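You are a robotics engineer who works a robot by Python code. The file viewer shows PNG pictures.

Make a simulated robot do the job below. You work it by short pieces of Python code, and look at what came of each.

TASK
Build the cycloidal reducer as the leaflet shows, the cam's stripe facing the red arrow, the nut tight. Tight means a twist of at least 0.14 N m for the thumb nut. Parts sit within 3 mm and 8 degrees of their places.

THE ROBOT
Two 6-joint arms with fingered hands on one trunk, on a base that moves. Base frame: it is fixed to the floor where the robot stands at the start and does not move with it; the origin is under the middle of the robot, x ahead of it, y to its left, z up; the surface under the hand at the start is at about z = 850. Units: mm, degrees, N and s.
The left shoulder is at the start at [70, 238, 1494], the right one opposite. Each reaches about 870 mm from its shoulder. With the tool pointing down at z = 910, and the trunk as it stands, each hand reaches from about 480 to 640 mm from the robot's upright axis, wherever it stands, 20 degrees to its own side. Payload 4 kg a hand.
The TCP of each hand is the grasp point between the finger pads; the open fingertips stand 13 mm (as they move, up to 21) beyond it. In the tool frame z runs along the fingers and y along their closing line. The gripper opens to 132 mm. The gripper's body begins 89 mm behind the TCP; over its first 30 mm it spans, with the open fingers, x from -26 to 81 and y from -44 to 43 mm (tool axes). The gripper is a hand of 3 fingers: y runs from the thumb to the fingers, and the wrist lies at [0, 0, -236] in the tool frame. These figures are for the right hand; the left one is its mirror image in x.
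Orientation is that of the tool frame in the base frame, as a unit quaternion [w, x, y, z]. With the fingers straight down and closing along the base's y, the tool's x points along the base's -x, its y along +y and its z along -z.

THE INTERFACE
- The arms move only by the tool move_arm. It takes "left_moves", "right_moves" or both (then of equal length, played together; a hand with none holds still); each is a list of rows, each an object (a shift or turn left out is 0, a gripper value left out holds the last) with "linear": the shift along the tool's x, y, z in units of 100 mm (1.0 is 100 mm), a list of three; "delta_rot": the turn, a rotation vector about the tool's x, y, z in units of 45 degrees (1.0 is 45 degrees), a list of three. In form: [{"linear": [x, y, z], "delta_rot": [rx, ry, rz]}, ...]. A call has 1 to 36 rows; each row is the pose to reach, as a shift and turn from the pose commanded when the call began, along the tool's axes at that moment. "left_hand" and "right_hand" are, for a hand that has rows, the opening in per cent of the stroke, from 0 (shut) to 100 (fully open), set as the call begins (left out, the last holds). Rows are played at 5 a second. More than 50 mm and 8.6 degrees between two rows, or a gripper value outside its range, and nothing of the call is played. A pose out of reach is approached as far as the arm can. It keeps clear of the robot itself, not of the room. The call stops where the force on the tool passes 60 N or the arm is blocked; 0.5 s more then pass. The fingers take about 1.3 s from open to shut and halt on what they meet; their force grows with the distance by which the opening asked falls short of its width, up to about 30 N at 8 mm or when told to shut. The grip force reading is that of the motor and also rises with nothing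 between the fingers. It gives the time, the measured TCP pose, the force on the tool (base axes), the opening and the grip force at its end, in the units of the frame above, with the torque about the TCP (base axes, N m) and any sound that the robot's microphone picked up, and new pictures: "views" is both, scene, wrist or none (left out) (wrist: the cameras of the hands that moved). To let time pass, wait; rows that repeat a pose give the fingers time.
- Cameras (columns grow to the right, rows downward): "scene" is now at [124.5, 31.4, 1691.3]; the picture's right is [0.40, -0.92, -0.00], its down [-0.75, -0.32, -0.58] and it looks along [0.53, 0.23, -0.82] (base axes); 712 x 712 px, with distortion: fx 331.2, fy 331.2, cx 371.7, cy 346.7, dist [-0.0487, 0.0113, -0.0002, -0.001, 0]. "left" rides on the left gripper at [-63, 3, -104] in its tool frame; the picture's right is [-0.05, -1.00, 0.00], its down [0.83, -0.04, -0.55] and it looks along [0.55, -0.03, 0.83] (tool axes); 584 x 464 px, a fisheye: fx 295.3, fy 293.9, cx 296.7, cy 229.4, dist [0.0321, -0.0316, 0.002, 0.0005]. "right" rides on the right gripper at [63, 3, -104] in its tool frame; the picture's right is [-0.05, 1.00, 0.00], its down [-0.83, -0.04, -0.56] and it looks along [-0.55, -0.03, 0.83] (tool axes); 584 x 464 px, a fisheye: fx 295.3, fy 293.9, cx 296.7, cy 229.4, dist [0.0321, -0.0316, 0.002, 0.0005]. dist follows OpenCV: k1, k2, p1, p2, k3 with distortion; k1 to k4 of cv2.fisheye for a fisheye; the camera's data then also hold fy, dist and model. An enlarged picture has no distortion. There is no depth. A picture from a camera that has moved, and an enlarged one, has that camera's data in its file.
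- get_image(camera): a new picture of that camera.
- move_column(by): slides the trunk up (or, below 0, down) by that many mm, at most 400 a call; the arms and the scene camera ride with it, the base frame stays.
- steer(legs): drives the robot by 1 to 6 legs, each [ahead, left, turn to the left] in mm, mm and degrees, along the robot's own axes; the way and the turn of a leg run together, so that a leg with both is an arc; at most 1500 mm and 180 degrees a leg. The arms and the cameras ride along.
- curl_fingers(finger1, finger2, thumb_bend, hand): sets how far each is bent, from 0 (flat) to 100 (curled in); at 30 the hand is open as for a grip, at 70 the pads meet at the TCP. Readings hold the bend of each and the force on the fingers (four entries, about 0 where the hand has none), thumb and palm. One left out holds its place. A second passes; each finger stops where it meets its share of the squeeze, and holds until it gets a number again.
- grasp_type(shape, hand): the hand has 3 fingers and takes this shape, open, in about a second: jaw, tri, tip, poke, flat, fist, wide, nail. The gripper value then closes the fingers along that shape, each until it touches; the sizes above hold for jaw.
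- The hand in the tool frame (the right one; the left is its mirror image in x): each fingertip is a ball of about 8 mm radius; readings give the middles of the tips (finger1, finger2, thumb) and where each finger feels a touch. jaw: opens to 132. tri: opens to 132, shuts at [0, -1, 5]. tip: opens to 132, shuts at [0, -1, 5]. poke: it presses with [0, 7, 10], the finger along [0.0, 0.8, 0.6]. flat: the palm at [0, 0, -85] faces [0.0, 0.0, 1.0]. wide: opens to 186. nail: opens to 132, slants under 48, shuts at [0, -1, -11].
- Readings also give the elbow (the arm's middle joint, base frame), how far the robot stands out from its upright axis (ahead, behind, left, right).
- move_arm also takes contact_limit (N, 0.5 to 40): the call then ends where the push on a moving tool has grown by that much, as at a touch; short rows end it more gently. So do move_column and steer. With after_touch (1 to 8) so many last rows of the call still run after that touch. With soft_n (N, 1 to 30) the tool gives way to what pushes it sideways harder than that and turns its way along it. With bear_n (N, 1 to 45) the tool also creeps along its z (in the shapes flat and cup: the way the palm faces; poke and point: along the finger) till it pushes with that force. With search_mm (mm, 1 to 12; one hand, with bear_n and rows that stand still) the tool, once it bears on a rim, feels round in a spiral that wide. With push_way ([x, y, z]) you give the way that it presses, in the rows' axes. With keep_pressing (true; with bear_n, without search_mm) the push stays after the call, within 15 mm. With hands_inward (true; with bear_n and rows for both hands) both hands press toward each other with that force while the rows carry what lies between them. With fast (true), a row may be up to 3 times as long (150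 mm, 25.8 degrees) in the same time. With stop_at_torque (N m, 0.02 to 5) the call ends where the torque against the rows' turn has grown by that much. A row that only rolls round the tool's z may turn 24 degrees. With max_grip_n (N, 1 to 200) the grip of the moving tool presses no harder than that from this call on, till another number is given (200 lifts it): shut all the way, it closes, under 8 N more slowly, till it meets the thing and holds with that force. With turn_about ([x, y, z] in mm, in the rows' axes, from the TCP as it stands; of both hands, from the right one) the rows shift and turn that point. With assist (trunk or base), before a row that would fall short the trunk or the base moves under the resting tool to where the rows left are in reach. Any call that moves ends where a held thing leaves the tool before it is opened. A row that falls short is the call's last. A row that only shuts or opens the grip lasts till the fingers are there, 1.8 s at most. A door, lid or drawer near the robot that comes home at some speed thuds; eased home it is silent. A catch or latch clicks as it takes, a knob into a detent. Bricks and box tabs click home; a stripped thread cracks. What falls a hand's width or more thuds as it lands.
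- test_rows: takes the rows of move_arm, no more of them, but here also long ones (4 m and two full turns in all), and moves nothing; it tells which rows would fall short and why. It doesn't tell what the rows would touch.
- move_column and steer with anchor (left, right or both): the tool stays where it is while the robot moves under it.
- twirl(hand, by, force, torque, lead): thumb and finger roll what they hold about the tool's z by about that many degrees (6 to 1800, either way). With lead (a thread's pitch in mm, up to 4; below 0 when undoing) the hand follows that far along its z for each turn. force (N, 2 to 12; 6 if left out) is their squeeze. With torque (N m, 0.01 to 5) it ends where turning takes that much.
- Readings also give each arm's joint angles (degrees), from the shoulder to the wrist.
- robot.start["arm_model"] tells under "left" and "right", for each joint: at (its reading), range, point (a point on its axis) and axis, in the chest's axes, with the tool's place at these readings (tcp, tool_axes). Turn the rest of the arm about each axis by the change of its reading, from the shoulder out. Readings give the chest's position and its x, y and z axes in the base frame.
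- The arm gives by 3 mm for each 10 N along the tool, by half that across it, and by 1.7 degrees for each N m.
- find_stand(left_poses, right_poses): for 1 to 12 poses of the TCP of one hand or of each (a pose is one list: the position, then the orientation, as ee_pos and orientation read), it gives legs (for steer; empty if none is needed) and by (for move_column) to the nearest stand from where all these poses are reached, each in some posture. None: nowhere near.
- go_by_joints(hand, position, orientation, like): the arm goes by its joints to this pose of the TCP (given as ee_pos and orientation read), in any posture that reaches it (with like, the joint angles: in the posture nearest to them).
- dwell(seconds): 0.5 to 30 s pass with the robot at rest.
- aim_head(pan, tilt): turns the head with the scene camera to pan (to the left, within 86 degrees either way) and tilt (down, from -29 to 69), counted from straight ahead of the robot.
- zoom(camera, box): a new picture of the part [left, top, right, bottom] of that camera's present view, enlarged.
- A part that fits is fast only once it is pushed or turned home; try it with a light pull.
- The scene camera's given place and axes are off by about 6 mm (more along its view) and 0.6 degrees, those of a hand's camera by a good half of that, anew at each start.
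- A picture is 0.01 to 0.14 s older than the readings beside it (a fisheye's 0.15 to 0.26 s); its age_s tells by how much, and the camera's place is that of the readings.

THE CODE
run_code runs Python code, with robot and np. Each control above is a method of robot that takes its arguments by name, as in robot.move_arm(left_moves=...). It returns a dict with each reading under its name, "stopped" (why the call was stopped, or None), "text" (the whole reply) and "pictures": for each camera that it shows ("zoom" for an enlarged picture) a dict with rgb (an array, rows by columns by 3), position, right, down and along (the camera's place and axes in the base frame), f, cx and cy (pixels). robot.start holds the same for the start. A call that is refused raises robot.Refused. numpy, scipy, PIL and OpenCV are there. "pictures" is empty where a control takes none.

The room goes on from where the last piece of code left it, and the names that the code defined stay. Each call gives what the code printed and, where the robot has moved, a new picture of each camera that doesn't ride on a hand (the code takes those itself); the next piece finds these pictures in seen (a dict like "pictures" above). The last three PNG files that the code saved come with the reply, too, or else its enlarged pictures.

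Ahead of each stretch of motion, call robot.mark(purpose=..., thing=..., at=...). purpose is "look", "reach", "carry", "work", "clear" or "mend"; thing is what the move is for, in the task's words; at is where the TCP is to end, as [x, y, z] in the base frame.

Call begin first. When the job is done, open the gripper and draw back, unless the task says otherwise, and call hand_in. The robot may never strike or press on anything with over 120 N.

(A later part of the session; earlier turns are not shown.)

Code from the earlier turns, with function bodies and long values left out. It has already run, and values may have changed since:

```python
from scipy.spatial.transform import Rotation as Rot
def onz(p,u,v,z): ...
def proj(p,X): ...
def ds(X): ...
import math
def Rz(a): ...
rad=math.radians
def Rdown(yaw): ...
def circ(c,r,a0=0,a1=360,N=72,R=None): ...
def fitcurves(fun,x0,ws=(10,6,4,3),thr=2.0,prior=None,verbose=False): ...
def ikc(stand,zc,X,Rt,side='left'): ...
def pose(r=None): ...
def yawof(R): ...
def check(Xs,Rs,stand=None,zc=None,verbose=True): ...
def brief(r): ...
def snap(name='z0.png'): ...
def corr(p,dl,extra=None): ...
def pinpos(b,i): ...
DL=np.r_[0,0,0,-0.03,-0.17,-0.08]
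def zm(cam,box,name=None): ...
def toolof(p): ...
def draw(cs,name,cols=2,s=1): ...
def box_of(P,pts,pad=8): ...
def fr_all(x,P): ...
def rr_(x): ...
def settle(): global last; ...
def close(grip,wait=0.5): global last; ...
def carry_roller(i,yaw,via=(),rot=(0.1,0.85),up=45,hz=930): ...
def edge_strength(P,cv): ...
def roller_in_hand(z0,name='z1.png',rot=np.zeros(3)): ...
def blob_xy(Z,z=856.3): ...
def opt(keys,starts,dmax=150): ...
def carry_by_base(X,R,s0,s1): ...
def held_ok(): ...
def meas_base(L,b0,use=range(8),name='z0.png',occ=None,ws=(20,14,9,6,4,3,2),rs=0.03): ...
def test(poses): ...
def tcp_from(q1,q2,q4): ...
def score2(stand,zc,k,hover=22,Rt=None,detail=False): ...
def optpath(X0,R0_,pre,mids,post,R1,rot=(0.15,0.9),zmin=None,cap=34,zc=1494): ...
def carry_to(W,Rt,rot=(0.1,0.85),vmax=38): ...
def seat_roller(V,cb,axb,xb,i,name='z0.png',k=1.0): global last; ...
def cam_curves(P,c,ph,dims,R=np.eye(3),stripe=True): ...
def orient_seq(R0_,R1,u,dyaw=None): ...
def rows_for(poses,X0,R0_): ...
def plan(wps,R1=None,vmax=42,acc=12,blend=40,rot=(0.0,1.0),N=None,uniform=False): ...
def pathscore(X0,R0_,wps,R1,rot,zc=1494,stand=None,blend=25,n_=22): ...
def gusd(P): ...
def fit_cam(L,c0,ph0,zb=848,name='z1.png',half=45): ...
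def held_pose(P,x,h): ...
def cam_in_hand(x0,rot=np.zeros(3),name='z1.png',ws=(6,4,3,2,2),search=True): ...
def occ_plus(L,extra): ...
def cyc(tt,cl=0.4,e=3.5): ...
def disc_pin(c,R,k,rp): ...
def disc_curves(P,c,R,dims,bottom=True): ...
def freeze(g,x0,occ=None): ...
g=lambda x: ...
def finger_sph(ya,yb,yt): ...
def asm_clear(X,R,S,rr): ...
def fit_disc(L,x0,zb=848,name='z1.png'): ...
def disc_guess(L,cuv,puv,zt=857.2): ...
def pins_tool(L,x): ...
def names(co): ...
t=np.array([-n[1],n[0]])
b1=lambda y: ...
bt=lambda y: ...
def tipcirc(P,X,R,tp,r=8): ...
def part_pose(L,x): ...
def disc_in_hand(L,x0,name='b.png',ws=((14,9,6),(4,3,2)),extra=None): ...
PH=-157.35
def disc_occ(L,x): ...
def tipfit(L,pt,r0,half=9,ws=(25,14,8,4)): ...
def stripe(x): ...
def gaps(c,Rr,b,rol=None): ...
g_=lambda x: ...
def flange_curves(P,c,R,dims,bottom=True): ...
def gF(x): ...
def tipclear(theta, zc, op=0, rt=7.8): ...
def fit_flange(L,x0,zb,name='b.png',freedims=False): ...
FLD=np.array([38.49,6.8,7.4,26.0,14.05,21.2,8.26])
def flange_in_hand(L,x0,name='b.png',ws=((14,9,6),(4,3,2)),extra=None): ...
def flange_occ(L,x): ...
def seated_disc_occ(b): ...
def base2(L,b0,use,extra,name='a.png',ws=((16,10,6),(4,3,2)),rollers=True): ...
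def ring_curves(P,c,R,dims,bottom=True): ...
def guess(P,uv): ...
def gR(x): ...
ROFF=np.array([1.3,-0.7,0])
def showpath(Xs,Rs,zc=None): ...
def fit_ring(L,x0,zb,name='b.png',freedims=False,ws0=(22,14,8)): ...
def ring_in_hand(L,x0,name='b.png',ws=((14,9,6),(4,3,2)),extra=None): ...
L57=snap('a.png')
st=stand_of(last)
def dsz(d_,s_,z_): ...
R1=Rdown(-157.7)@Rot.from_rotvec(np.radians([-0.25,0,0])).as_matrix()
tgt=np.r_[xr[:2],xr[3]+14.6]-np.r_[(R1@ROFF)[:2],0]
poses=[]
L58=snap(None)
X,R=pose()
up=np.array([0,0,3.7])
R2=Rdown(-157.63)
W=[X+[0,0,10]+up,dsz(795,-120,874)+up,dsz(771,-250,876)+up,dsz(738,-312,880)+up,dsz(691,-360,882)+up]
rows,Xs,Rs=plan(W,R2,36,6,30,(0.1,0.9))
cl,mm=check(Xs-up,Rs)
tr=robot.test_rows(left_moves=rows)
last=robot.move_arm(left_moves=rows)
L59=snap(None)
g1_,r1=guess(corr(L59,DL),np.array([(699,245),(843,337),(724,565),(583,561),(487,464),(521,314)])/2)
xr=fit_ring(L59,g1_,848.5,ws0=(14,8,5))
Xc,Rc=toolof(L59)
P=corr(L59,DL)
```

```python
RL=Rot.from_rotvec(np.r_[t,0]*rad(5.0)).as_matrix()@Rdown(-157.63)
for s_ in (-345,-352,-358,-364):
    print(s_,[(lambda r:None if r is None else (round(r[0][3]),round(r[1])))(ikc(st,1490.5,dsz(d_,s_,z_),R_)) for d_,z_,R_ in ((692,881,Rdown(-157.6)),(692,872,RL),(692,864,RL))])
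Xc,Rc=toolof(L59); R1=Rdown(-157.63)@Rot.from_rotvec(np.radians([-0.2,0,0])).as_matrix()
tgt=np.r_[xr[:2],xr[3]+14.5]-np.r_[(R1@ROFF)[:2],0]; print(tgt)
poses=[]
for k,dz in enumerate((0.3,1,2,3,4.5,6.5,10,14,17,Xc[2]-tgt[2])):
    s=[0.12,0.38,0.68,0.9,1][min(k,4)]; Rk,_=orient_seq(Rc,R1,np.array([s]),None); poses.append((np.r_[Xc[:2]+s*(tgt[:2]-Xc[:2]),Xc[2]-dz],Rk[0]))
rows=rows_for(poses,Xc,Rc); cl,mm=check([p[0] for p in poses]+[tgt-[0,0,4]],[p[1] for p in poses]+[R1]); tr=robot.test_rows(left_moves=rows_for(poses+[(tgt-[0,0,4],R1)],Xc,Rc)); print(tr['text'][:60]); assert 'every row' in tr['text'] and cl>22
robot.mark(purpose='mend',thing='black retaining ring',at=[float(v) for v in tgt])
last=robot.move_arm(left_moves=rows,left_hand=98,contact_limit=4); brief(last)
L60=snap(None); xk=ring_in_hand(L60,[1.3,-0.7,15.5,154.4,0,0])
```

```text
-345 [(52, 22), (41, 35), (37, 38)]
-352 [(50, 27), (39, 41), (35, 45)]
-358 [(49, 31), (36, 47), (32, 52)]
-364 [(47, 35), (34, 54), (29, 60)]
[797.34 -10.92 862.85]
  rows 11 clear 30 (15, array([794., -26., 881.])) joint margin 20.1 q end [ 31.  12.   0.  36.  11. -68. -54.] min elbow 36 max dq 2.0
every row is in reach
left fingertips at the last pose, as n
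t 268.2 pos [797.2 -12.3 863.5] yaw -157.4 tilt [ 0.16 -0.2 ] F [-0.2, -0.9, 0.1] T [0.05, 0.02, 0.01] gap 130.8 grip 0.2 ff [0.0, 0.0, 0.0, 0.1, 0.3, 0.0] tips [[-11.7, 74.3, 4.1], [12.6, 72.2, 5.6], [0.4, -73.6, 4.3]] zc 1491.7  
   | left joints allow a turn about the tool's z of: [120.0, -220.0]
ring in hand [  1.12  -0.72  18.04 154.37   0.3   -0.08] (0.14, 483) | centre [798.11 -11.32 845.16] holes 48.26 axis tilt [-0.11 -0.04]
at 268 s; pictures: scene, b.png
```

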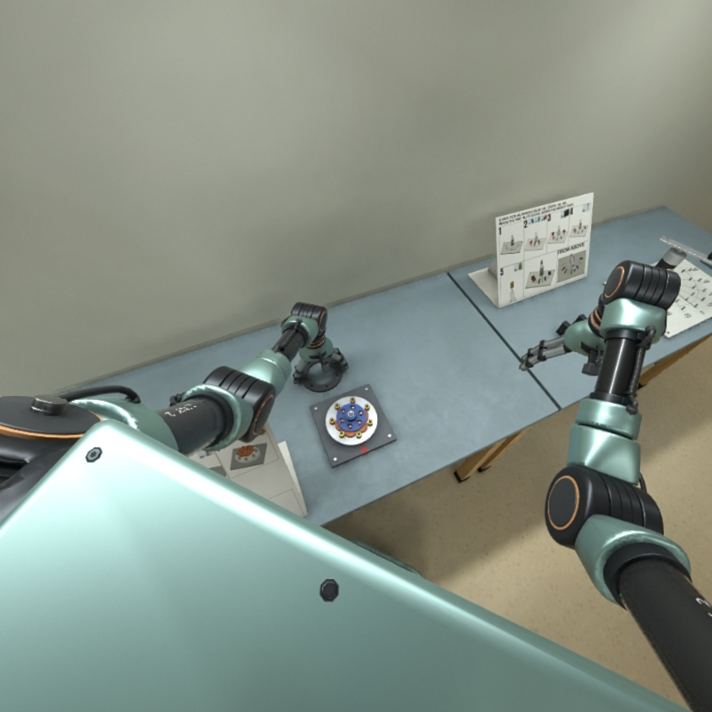

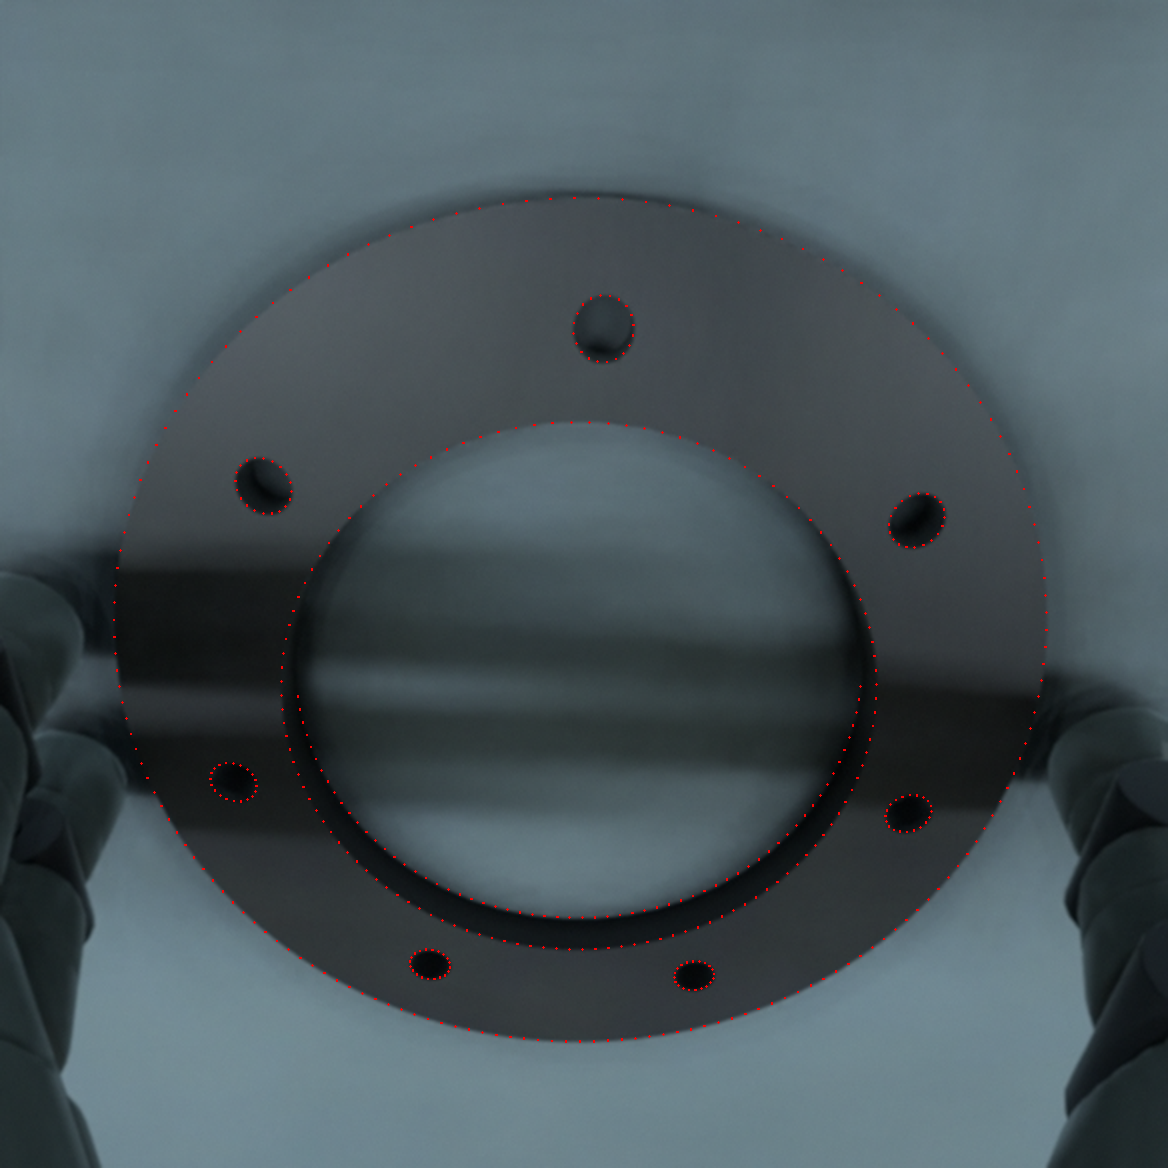

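```python
last=robot.move_arm(left_moves=[{'linear':[0,0,0.006],'delta_rot':[0,0,0]}],left_hand=0,max_grip_n=3); brief(last)
last=robot.move_arm(left_moves=[{'linear':[0,0,z/100],'delta_rot':[0,0,0]} for z in (1.8,3.5)],contact_limit=12); brief(last)
last=robot.move_arm(left_moves=[{'linear':[0,0,0],'delta_rot':[0,0,0]}],left_hand=0,max_grip_n=7); brief(last)
X,R=pose(); up=np.array([0,0,3.4])
P2=X+dsz(-42.2,-46,6.6)
W=[X+[0,0,11]+up,X+dsz(-18,-26,14)+up,P2+[0,0,6]+up,P2+up]
rows,Xs,Rs=plan(W,RL,20,5,10,(0.15,0.7)); cl,mm=check(Xs-up,Rs); print(np.round([ds(x-up) for x in Xs]))
tr=robot.test_rows(left_moves=rows); print(tr['text'][:60]); assert cl>22 and 'every row' in tr['text'] and held_ok()
robot.mark(purpose='mend',thing='black retaining ring',at=[float(v) for v in P2])
last=robot.move_arm(left_moves=rows); brief(last); settle(); brief(last)
L61=snap('a.png'); xk=ring_in_hand(L61,[1.3,-1.5,15.5,154.4,0,0]); c,Rr=part_pose(L61,xk); print(ds(c))
```

```text
t 269.2 pos [798.5 -13.4 863.3] yaw -157.4 tilt [ 0.16 -0.2 ] F [-0.5, 0.7, 1.7] T [0.01, 0.04, 0.04] gap 119.3 grip 2.7 ff [1.2, 0.7, 0.0, 0.0, 2.0, 0.0] tips [[-12.0, 66.7, 5.1], [12.7, 67.0, 5.2], [-0.3, -70.4, 3.8]] zc 1491.7  
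   | left_touch: [[-10.9, 64.8, 8.6], [10.6, 61.5, 8.3], [0.3, -65.2, 6.9]]
   | left joints allow a turn about the tool's z of: [120.0, -220.0]
t 269.9 pos [798.4 -13.3 862.9] yaw -157.3 tilt [ 0.43 -0.38] F [-1.1, 1.4, 7.7] T [-0.16, -0.11, -0.04] gap 118.2 grip 3.5 ff [2.4, 5.0, 0.0, 0.0, 4.6, 0.0] tips [[-12.6, 65.3, 4.9], [12.3, 67.4, 5.9], [-0.3, -70.4, 3.8]] zc 1490.1  
   | left_touch: [[-12.5, 64.1, 8.1], [9.6, 69.9, 12.3], [-0.3, -69.2, 8.4]]
   | left joints allow a turn about the tool's z of: [120.0, -220.0]
t 270.3 pos [798.5 -13.5 862.9] yaw -157.4 tilt [ 0.43 -0.38] F [-1.9, 0.6, 7.0] T [-0.02, 0.0, 0.0] gap 117.6 grip 7.0 ff [3.1, 3.4, 0.0, 0.0, 7.0, 0.0] tips [[-12.6, 65.3, 4.9], [12.0, 65.9, 6.7], [-0.3, -70.4, 3.8]] zc 1490.0  
   | left_mean force: [-1.91, 0.86, 8.05]
   | left_touch: [[-11.9, 64.3, 8.3], [10.1, 68.6, 10.4], [-1.0, -69.0, 7.9]]
   | right_mean force: [0.33, -0.23, 0.12]
   | left joints allow a turn about the tool's z of: [120.0, -220.0]
  rows 8 clear 31 (15, array([798., -15., 870.])) joint margin 16.7 q end [ 34.   7.   0.  34.  10. -73. -50.] min elbow 34 max dq 3.6
[[ 733. -316.  863.]
 [ 733. -317.  870.]
 [ 726. -327.  875.]
 [ 716. -340.  876.]
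 [ 704. -352.  876.]
 [ 695. -359.  875.]
 [ 691. -362.  872.]
 [ 691. -362.  870.]]
every row is in reach
left fingertips at the last pose, as n
t 272.2 pos [775.7 -72.4 868.8] yaw -157.9 tilt [-4.88 -1.3 ] F [0.1, 1.1, 0.6] T [0.0, 0.01, -0.01] gap 115.9 grip 6.7 ff [3.2, 3.2, 0.0, 0.0, 7.0, 0.0] tips [[-12.6, 65.3, 4.9], [11.9, 64.9, 4.7], [0.4, -69.2, 3.9]] zc 1491.1  
   | left_touch: [[-10.8, 60.2, 4.6], [10.8, 58.6, 4.8], [0.1, -62.3, 4.9]]
   | left joints allow a turn about the tool's z of: [120.0, -220.0]
t 272.7 pos [775.7 -72.4 868.8] yaw -157.9 tilt [-4.85 -1.41] F [0.2, 0.1, 1.2] T [-0.07, -0.03, 0.0] gap 115.9 grip 6.2 ff [3.2, 3.3, 0.1, 0.1, 6.2, 0.1] tips [[-12.6, 65.3, 4.9], [12.2, 66.2, 4.5], [0.4, -69.2, 3.9]] zc 1491.1  
   | left_mean force: [0.43, 0.33, 0.37]
   | left_touch: [[-10.6, 59.8, 4.7], [10.5, 59.8, 5.4], [-1.1, -61.8, 5.1]]
   | right_mean force: [-0.01, 0.23, -0.1]
ring in hand [  0.91  -1.98  14.7  154.32  -0.17  -1.39] (0.19, 469) | centre [775.21 -69.23 853.99] holes 47.66 axis tilt [6.04 2.15]
[ 690.52 -359.05  853.99]
at 273 s; pictures: scene, a.png, b.png
```

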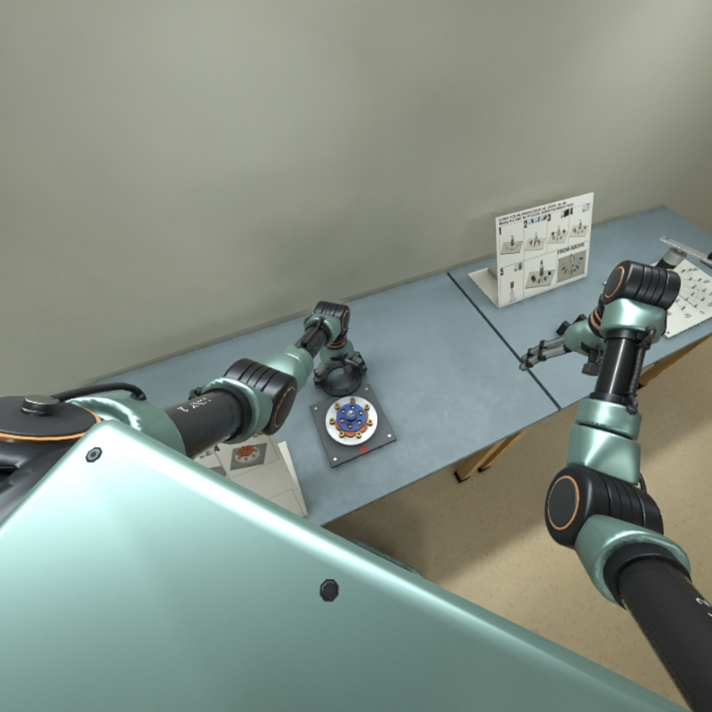

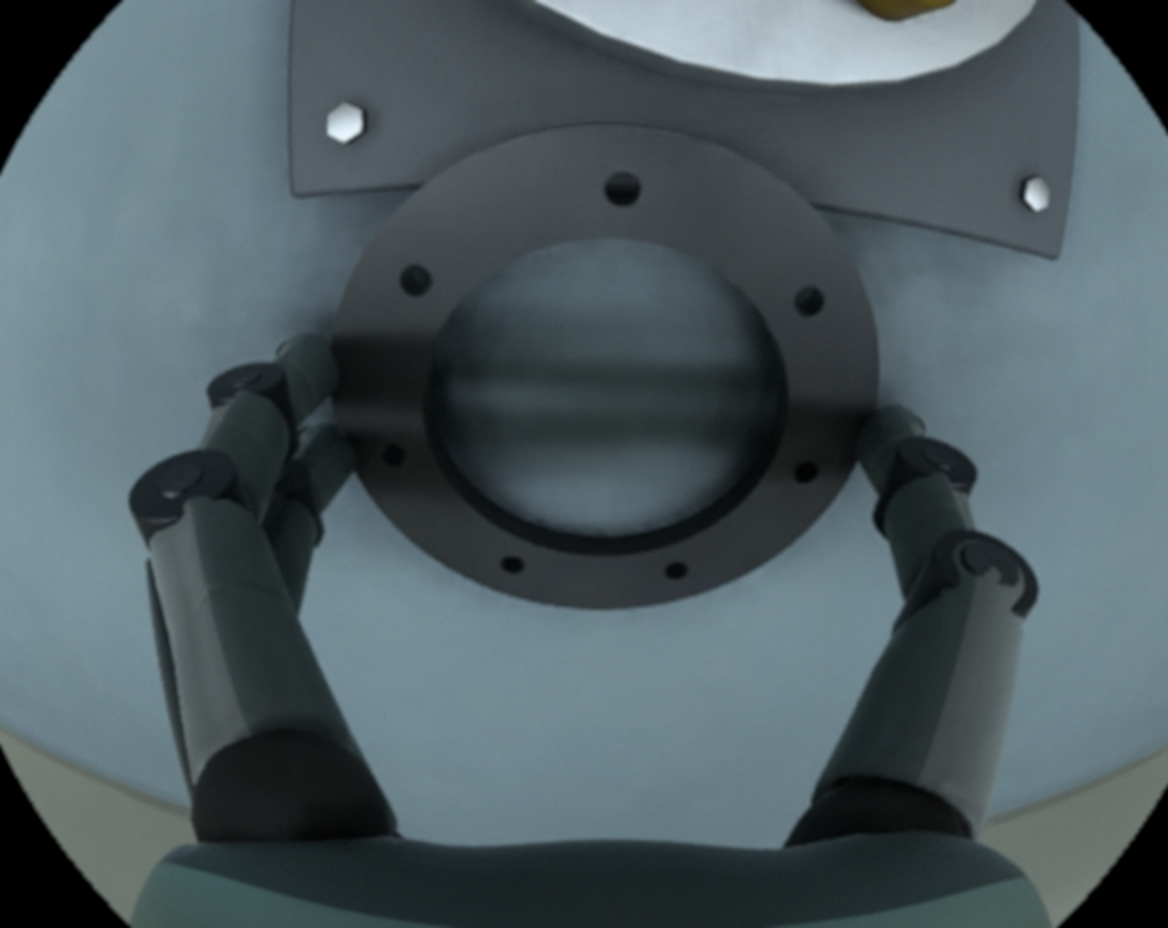

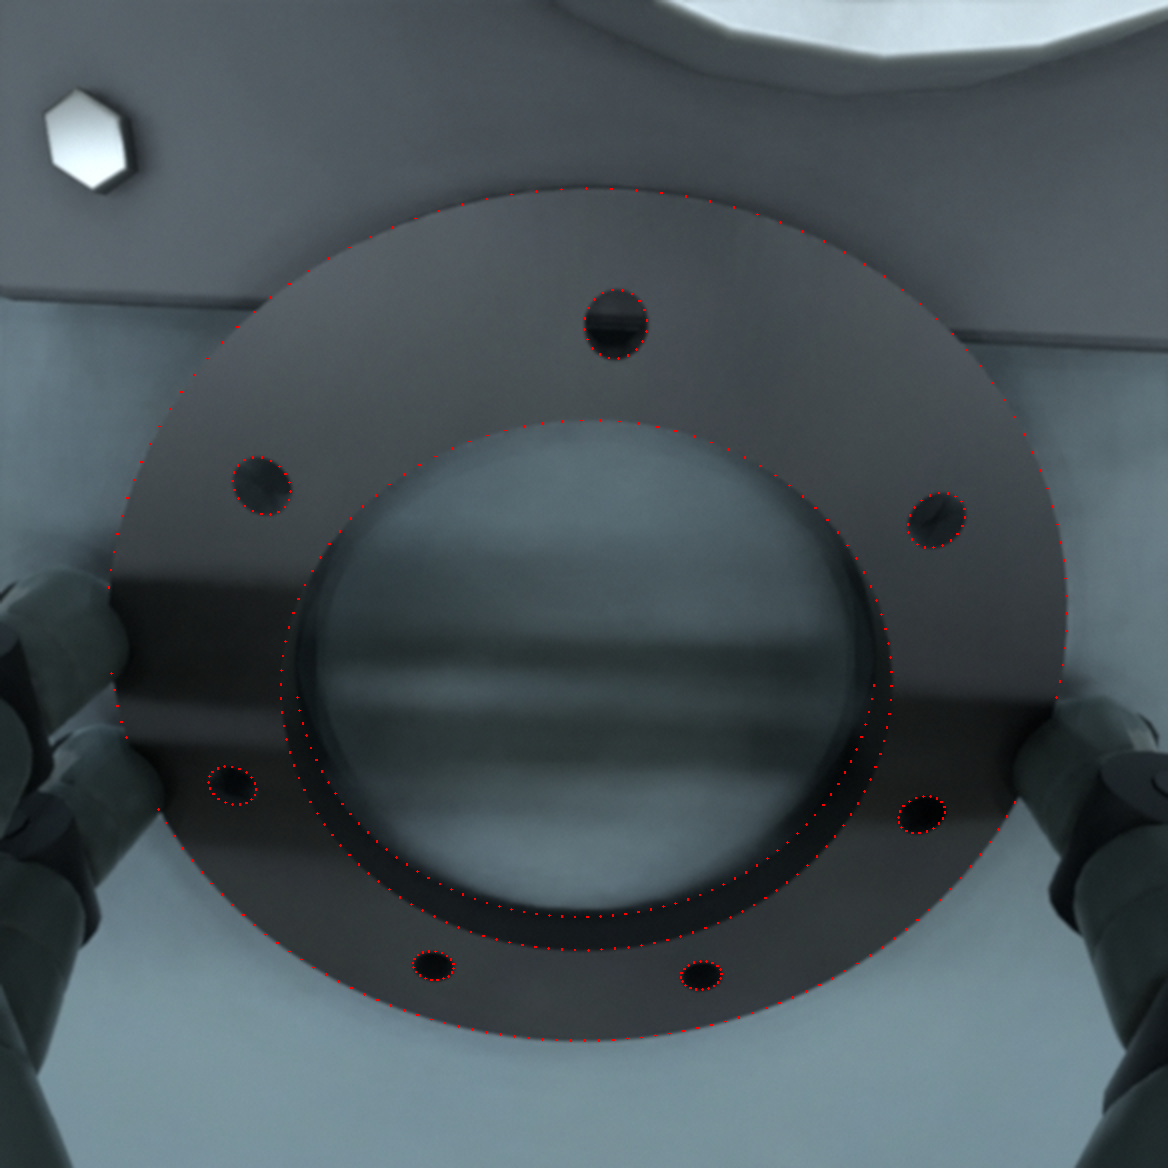

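```python
X,R=pose()
robot.mark(purpose='mend',thing='black retaining ring',at=[float(v) for v in X+R@[0,0,4.7]])
rows=[{'linear':[-0.001*k,-0.003*k,z/100],'delta_rot':[0,-1.3*s/45,0]} for k,z,s in ((0,0,0),(1,1.5,0.5),(2,3.5,1),(2,4.7,1))]
last=robot.move_arm(left_moves=rows,left_hand=98); brief(last)
last=robot.move_arm(left_moves=[{'linear':[0,0,0],'delta_rot':[0,0,0]}],left_hand=0,max_grip_n=7.5); brief(last)
last=robot.dwell(seconds=0.6); brief(last)
L62=snap(None); xk=ring_in_hand(L62,[1.0,-1.4,10.3,154.3,0,0]); c,Rr=part_pose(L62,xk); print(ds(c))
```

```text
t 274.6 pos [774.3 -71.9 863.8] yaw -157.9 tilt [-6.34 -2.17] F [0.3, -0.6, 0.0] T [-0.01, -0.01, 0.03] gap 127.9 grip 0.1 ff [0.1, 0.3, 0.1, 0.0, 0.1, 0.0] tips [[-12.0, 72.8, 4.6], [11.1, 73.4, 4.5], [0.7, -73.9, 3.7]] zc 1491.1  
   | left joints allow a turn about the tool's z of: [120.0, -220.0]
t 275.5 pos [775.1 -71.6 864. ] yaw -157.9 tilt [-6.2  -2.26] F [0.7, 0.5, 1.3] T [-0.1, -0.07, 0.04] gap 117.8 grip 7.8 ff [1.7, 2.6, 0.0, 0.0, 2.9, 0.0] tips [[-12.1, 65.6, 5.5], [12.1, 65.8, 4.7], [-0.2, -70.3, 4.1]] zc 1491.1  
   | left_mean force: [-0.06, -0.42, 0.69]
   | left_touch: [[-11.6, 58.3, 4.9], [13.3, 66.5, 9.1], [0.2, -62.7, 2.4]]
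   | right_mean force: [-0.38, -0.3, 0.0]
   | left joints allow a turn about the tool's z of: [120.0, -220.0]
t 276.1 pos [775.  -71.5 864.1] yaw -157.9 tilt [-6.2  -2.26] F [-0.3, -0.1, 2.6] T [-0.03, -0.08, 0.0] gap 116.7 grip 7.1 ff [4.1, 3.9, 0.0, 0.0, 6.8, 0.0] tips [[-12.1, 64.8, 4.8], [12.1, 65.8, 4.7], [-0.1, -67.8, 5.5]] zc 1490.9  
   | left_mean force: [0.11, 0.09, 2.1]
   | left_touch: [[-10.8, 60.4, 4.9], [12.8, 65.5, 8.9], [0.4, -62.0, 2.2]]
   | right_mean force: [0.21, -0.05, -0.25]
ring in hand [  1.86  -2.07  10.36 154.34  -0.29   0.32] (0.21, 468) | centre [774.88 -69.81 854.81] holes 47.57 axis tilt [5.74 2.35]
[ 690.   -359.47  854.81]
at 276 s; pictures: scene, b.png
```

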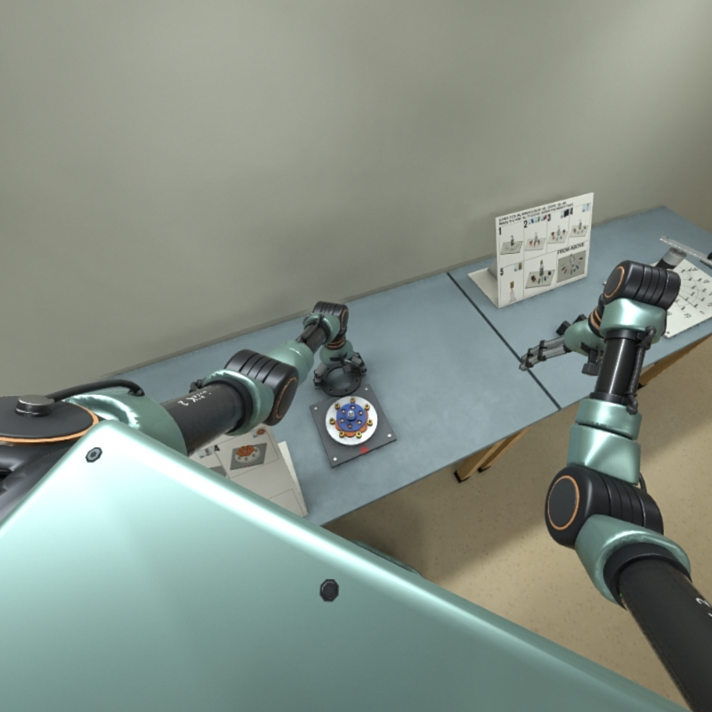

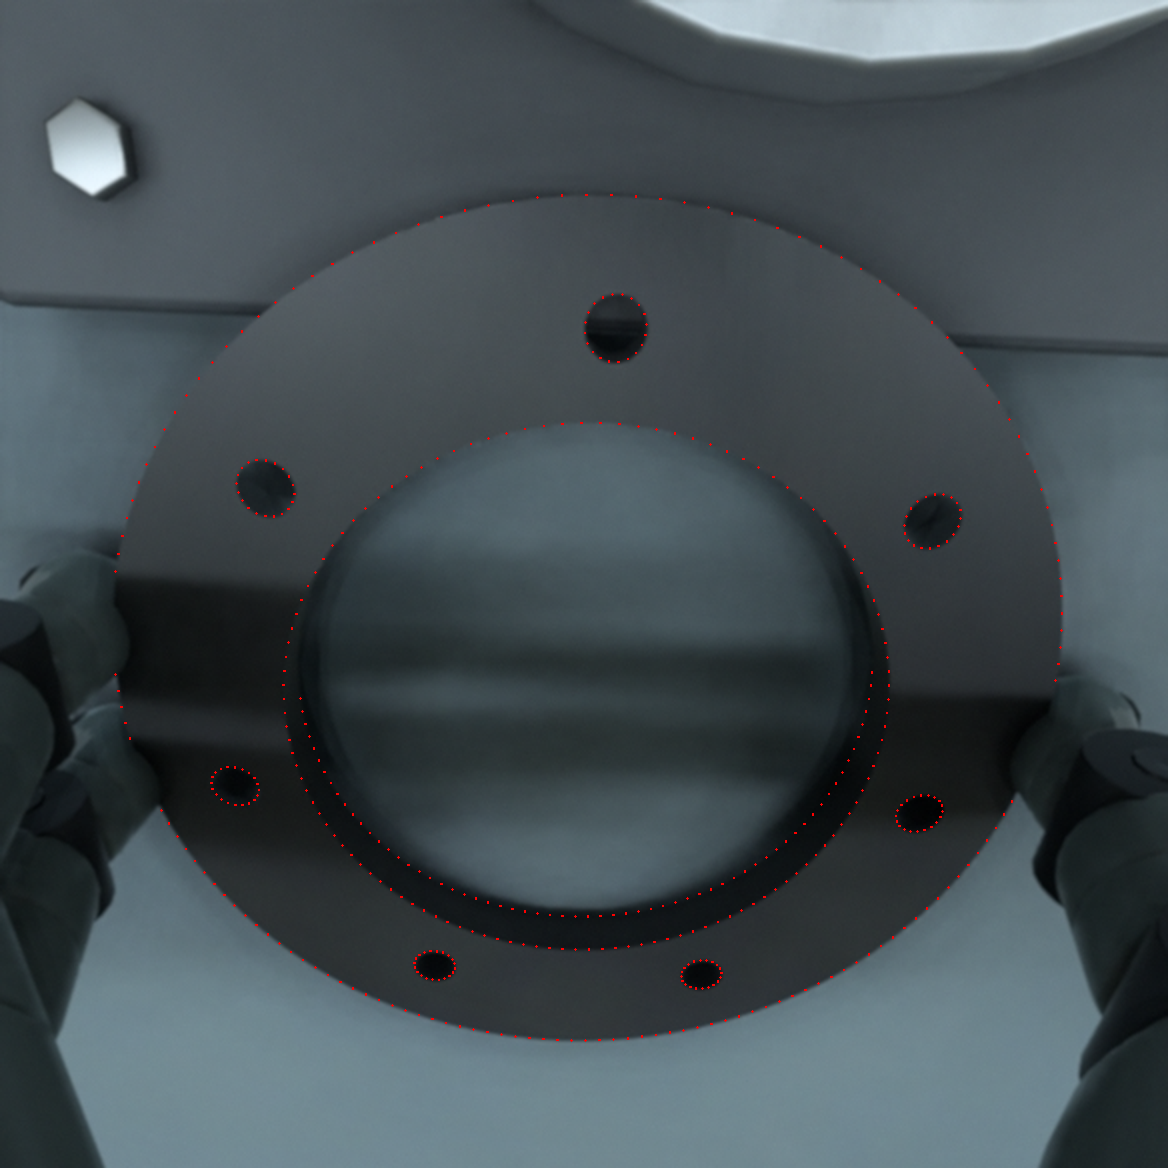

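```python
yaw=PH-xk[3]+3*360/7; R1=Rdown(yaw); bc=np.array([640.6,-102.7])
xk_=xk.copy(); xk_[2]+=0.8
tgt=np.r_[bc,912.0]-R1@xk_[:3]; print(yaw,tgt)
X,R=pose(); T=ds(tgt); S_=ds(X)
W=[dsz(S_[0],S_[1]-3,925),dsz(660,-362,947),dsz(T[0]+22,T[1]-4,946),tgt+[0,0,10],tgt]
rows,Xs,Rs=plan(W,R1,28,6,22,(0.05,0.5)); cl,mm=check(Xs,Rs)
for X_,R_ in zip(Xs,Rs):
    c_=X_+R_@xk_[:3]; print(np.round(ds(c_)),round(np.linalg.norm(c_[:2]-bc)))
tr=robot.test_rows(left_moves=rows); print(tr['text'][:60]); assert cl>24 and 'every row' in tr['text']
robot.mark(purpose='carry',thing='black retaining ring',at=[float(v) for v in tgt])
last=robot.move_arm(left_moves=rows); brief(last); settle(); brief(last)
L63=snap('a.png'); xk=ring_in_hand(L63,xk_)
```

```text
-157.40408991856162 [ 639.68 -105.33  923.16]
  rows 13 clear 34 (15, array([765., -78., 933.])) joint margin 5.0 q end [  3.  -4.   0.  90.  -4. -93. -43.] min elbow 29 max dq 11.1
[ 690. -359.  857.] 138
[ 690. -360.  866.] 138
[ 690. -360.  880.] 139
[ 690. -361.  900.] 138
[ 679. -361.  922.] 128
[ 658. -359.  934.] 106
[ 633. -354.  936.] 81
[ 608. -349.  935.] 56
[ 585. -345.  934.] 32
[ 567. -341.  930.] 14
[ 556. -339.  922.] 3
[ 553. -339.  915.] 0
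[ 553. -339.  912.] 0
every row is in reach
left fingertips at the last pose, as n
t 279.7 pos [ 639.4 -106.4  922.4] yaw -157.2 tilt [-0.14  0.09] F [-0.1, 0.7, -1.1] T [0.0, -0.02, -0.02] gap 117.0 grip 7.6 ff [3.9, 3.0, 0.0, 0.1, 6.9, 0.0] tips [[-12.1, 64.8, 4.8], [12.1, 65.8, 4.7], [-0.1, -67.8, 5.5]] zc 1490.9  
   | left_touch: [[-11.4, 59.7, 4.6], [11.4, 60.2, 5.8], [0.0, -62.1, 1.8]]
   | left joints allow a turn about the tool's z of: [130.0, -210.0]
t 280.2 pos [ 639.4 -106.7  922.1] yaw -157.2 tilt [-0.11 -0.02] F [-1.2, -0.6, -2.3] T [0.0, 0.0, -0.03] gap 117.0 grip 7.4 ff [3.9, 2.9, 0.0, 0.0, 6.9, 0.0] tips [[-12.1, 64.8, 4.8], [12.1, 65.8, 4.7], [-0.1, -67.8, 5.5]] zc 1490.9  
   | left_mean force: [-0.2, 0.32, -1.63]
   | left_touch: [[-10.6, 58.5, 4.7], [11.2, 60.1, 5.7], [0.2, -62.9, 1.8]]
   | right_mean force: [0.0, -0.26, 0.3]
ring in hand [  1.85  -2.05  10.86 154.35  -0.37  -0.12] (0.19, 466) | centre [ 640.13 -102.41  912.16] holes 48.66 axis tilt [-0.05  0.37]
at 280 s; pictures: scene, a.png, b.png
```

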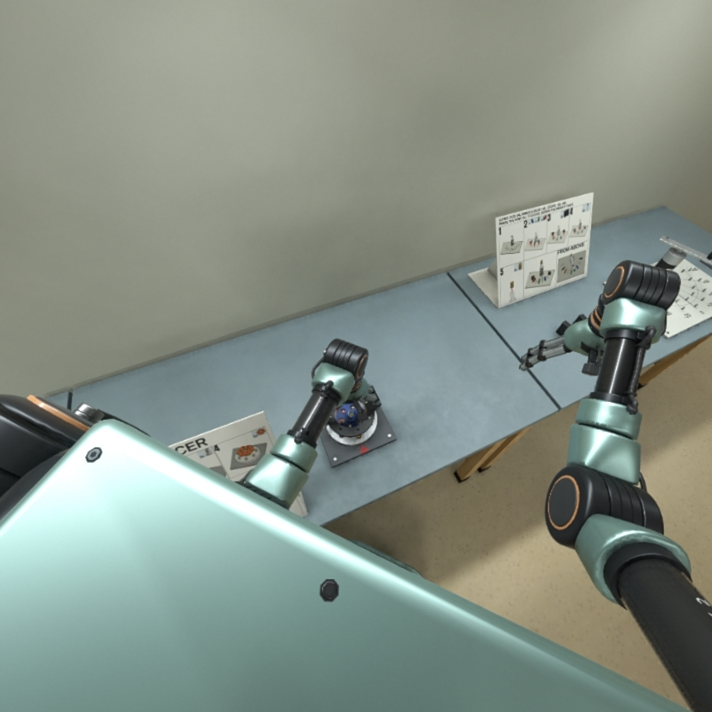

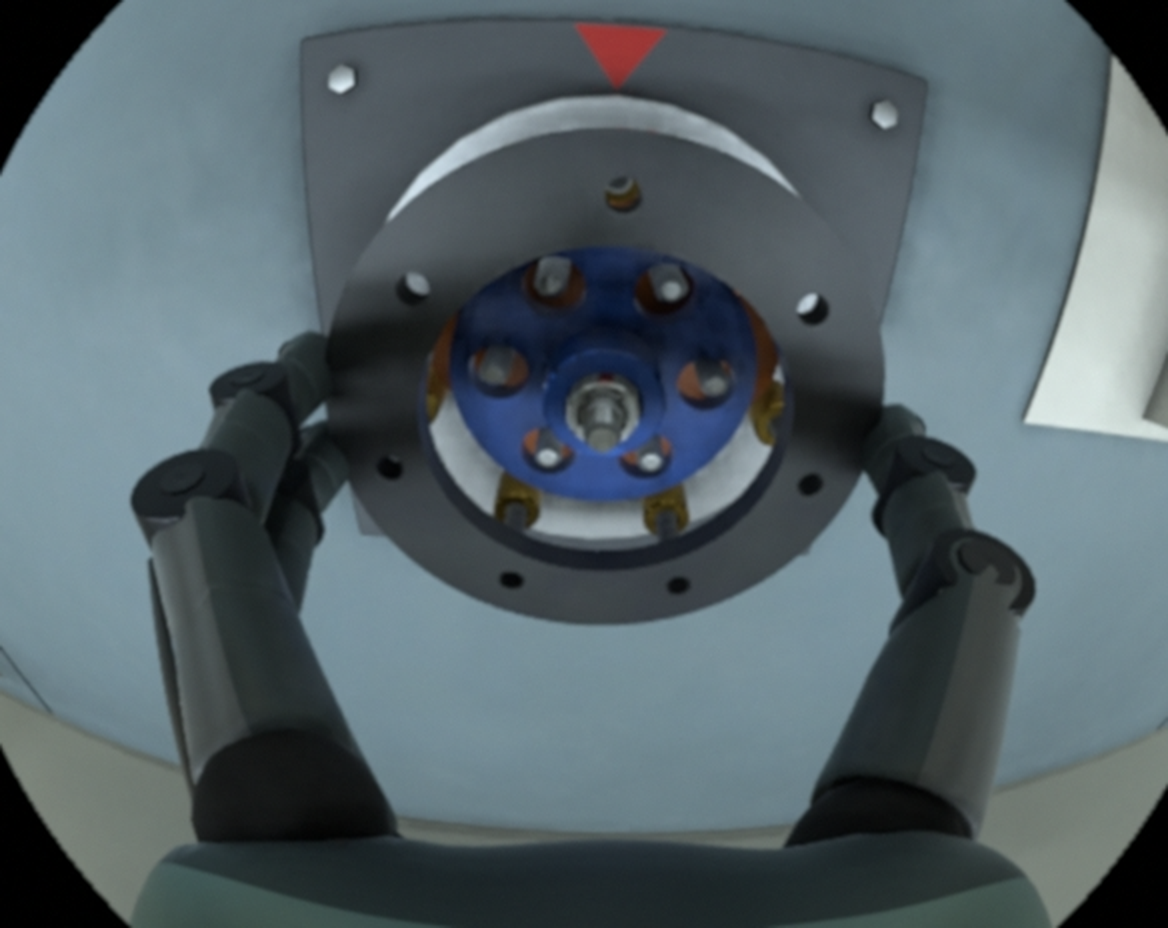

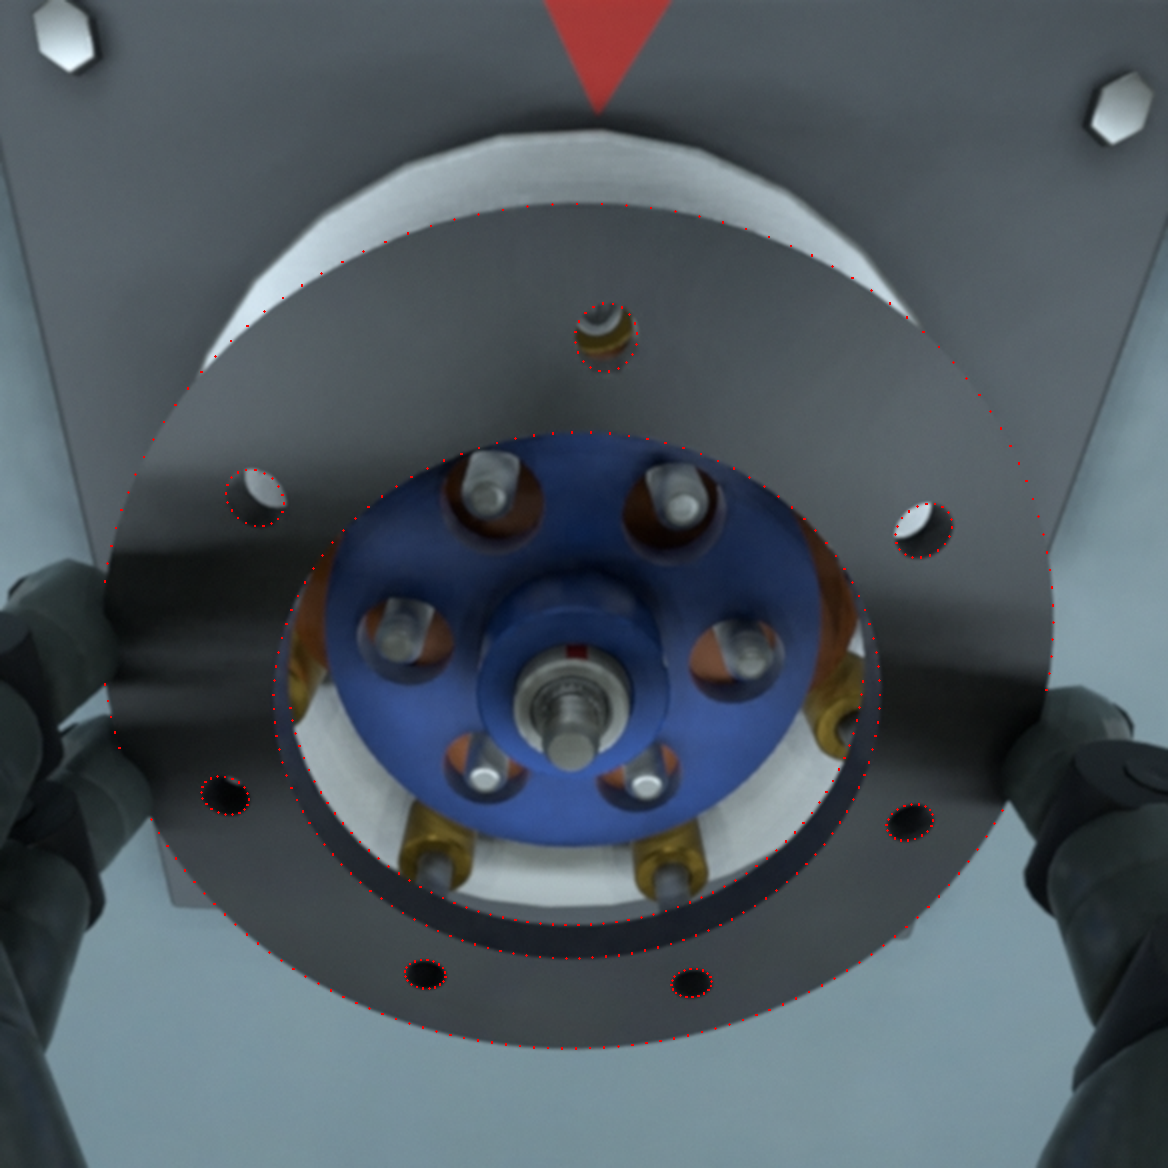

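```python
def ring_occ(L,x):
    c,Rr=part_pose(L,x); ex=[]
    for z_ in (1.5,6.3):
        for r_ in (42.3,60): ex+=[(c+Rr@np.array([r_*math.cos(a_),r_*math.sin(a_),z_]),2.6) for a_ in np.linspace(0,2*np.pi,110,endpoint=False)]
    for r_ in (46,51,56): ex+=[(c+Rr@np.array([r_*math.cos(a_),r_*math.sin(a_),3.9]),4.0) for a_ in np.linspace(0,2*np.pi,80,endpoint=False)]
    return ex
def fit_asm(L,b0,extra,name='a.png'):
    P0=corr(L,DL); Z=zm('left',box_of(P0,circ(np.r_[b0[:2],b0[2]+20],50),2)); P=corr(Z,DL)
    hub=[(np.r_[b0[:2],b0[2]+z_],r_) for z_,r_ in ((33,8),(36,6),(40,4.3),(44,4.3))]
    o=occ_plus(L,extra+hub)
    g=lambda x:flange_curves(P,[x[0],x[1],x[3]],Rz(rad(x[2])),FLD); x=np.r_[b0[:2],52.3,b0[2]+10.3]
    for w_ in ((12,8,5),(4,3,2)):
        f=freeze(g,x,o); x,q=fitcurves(f,x,ws=w_,thr=0.5)
    print('flange',x,q); zb=x[3]-10.3
    xs,q,cv=tipfit(L,np.r_[x[:2],zb+45.85],2.98,ws=(14,9,6,4)); print('shaft',xs,q)
    draw(f(x),name,1,2); return x,xs,zb
ex=ring_occ(L63,xk); xf63,sh63,zb=fit_asm(L63,np.r_[bc,878.3],ex)
b0=np.r_[sh63[:2],zb,PH]
P0=corr(L63,DL); pt=pinpos(b0,0)+[0,0,28.13]; uv=proj(P0,pt[None])[0]; Z=zm('left',[uv[0]-25,uv[1]-25,uv[0]+25,uv[1]+25]); P=corr(Z,DL)
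c,Rr=part_pose(L63,xk); hc=min([c+Rr@np.array([50*math.cos(a_),50*math.sin(a_),0]) for a_ in np.radians(np.arange(7)*360/7)],key=lambda p:np.linalg.norm(p[:2]-pt[:2]))
draw([(P,circ(pt,1.45,N=20)),(P,circ(pt-[0,0,2.5],2.95,N=30)),(P,circ(hc,3.27,N=40))],'c.png',1,1); print(c-b0[:3],hc-pt)
b63=base2(L63,b0,[2,3,4],ex+flange_occ(L63,np.r_[toolof(L63)[1].T@(np.r_[xf63[:2],xf63[3]]-toolof(L63)[0]),0,0,0]),name='b.png',ws=((6,4),(3,2)))
```

```text
flange [ 638.96 -103.29   52.25  888.49] (0.35, 370)
shaft [ 639.09 -103.59    3.36] (0.97, 39)
Traceback (most recent call last):
  File "code165", line 20, in <module>
    P0=corr(L63,DL); pt=pinpos(b0,0)+[0,0,28.13]; uv=proj(P0,pt[None])[0]; Z=zm('left',[uv[0]-25,uv[1]-25,uv[0]+25,uv[1]+25]); P=corr(Z,DL)
                                                                                        ~~^^^
IndexError: invalid index to scalar variable.
at 280 s; pictures: a.png
```

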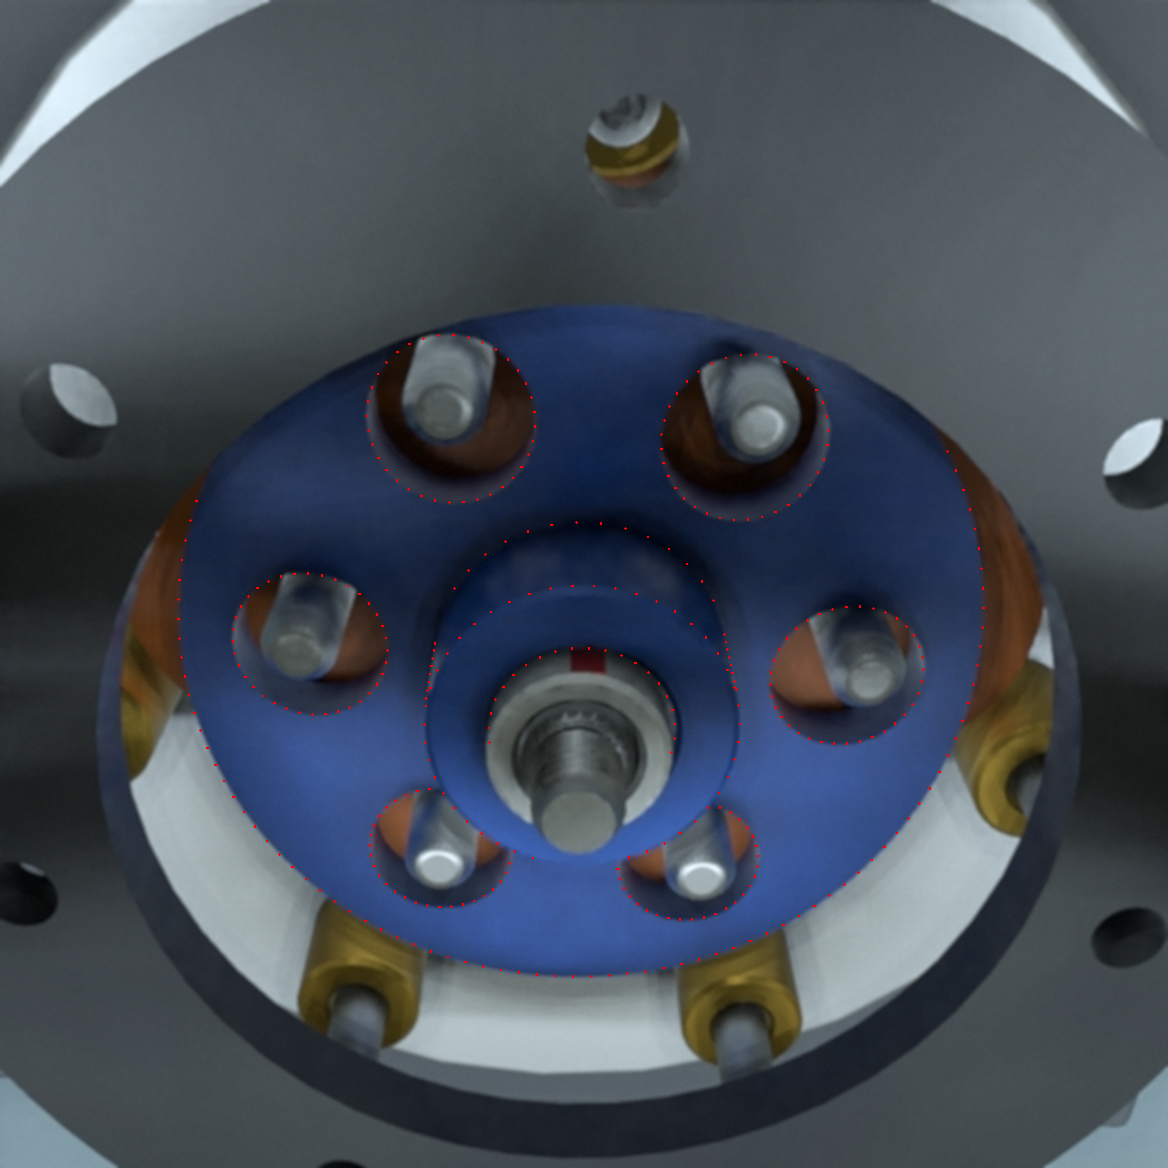

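```python
b0=np.r_[639.0,-103.3,zb,PH]
P0=corr(L63,DL); pt=pinpos(b0,0)+[0,0,28.13]; uv=np.ravel(proj(P0,pt[None])); Z=zm('left',[uv[0]-25,uv[1]-22,uv[0]+25,uv[1]+28]); P=corr(Z,DL)
c,Rr=part_pose(L63,xk); hc=min([c+Rr@np.array([50*math.cos(a_),50*math.sin(a_),0]) for a_ in np.radians(np.arange(7)*360/7)],key=lambda p:np.linalg.norm(p[:2]-pt[:2]))
draw([(P,circ(pt,1.45,N=20)),(P,circ(pt-[0,0,2.5],2.95,N=30)),(P,circ(hc,3.27,N=40))],'c.png',1,1); print(c-b0[:3],hc-pt)
Xc,Rc=toolof(L63)
b63=base2(L63,b0,[2,3,4],ex+flange_occ(L63,np.r_[Rc.T@(np.r_[xf63[:2],xf63[3]]-Xc),0,0,0]),name='b.png',ws=((6,4),(3,2)))
```

```text
[ 1.13  0.89 33.97] [1.23 0.65 5.93]
base2 [ 639.45 -103.49  877.89 -157.4 ] (0.62, 74)
at 280 s; pictures: c.png, b.png
```

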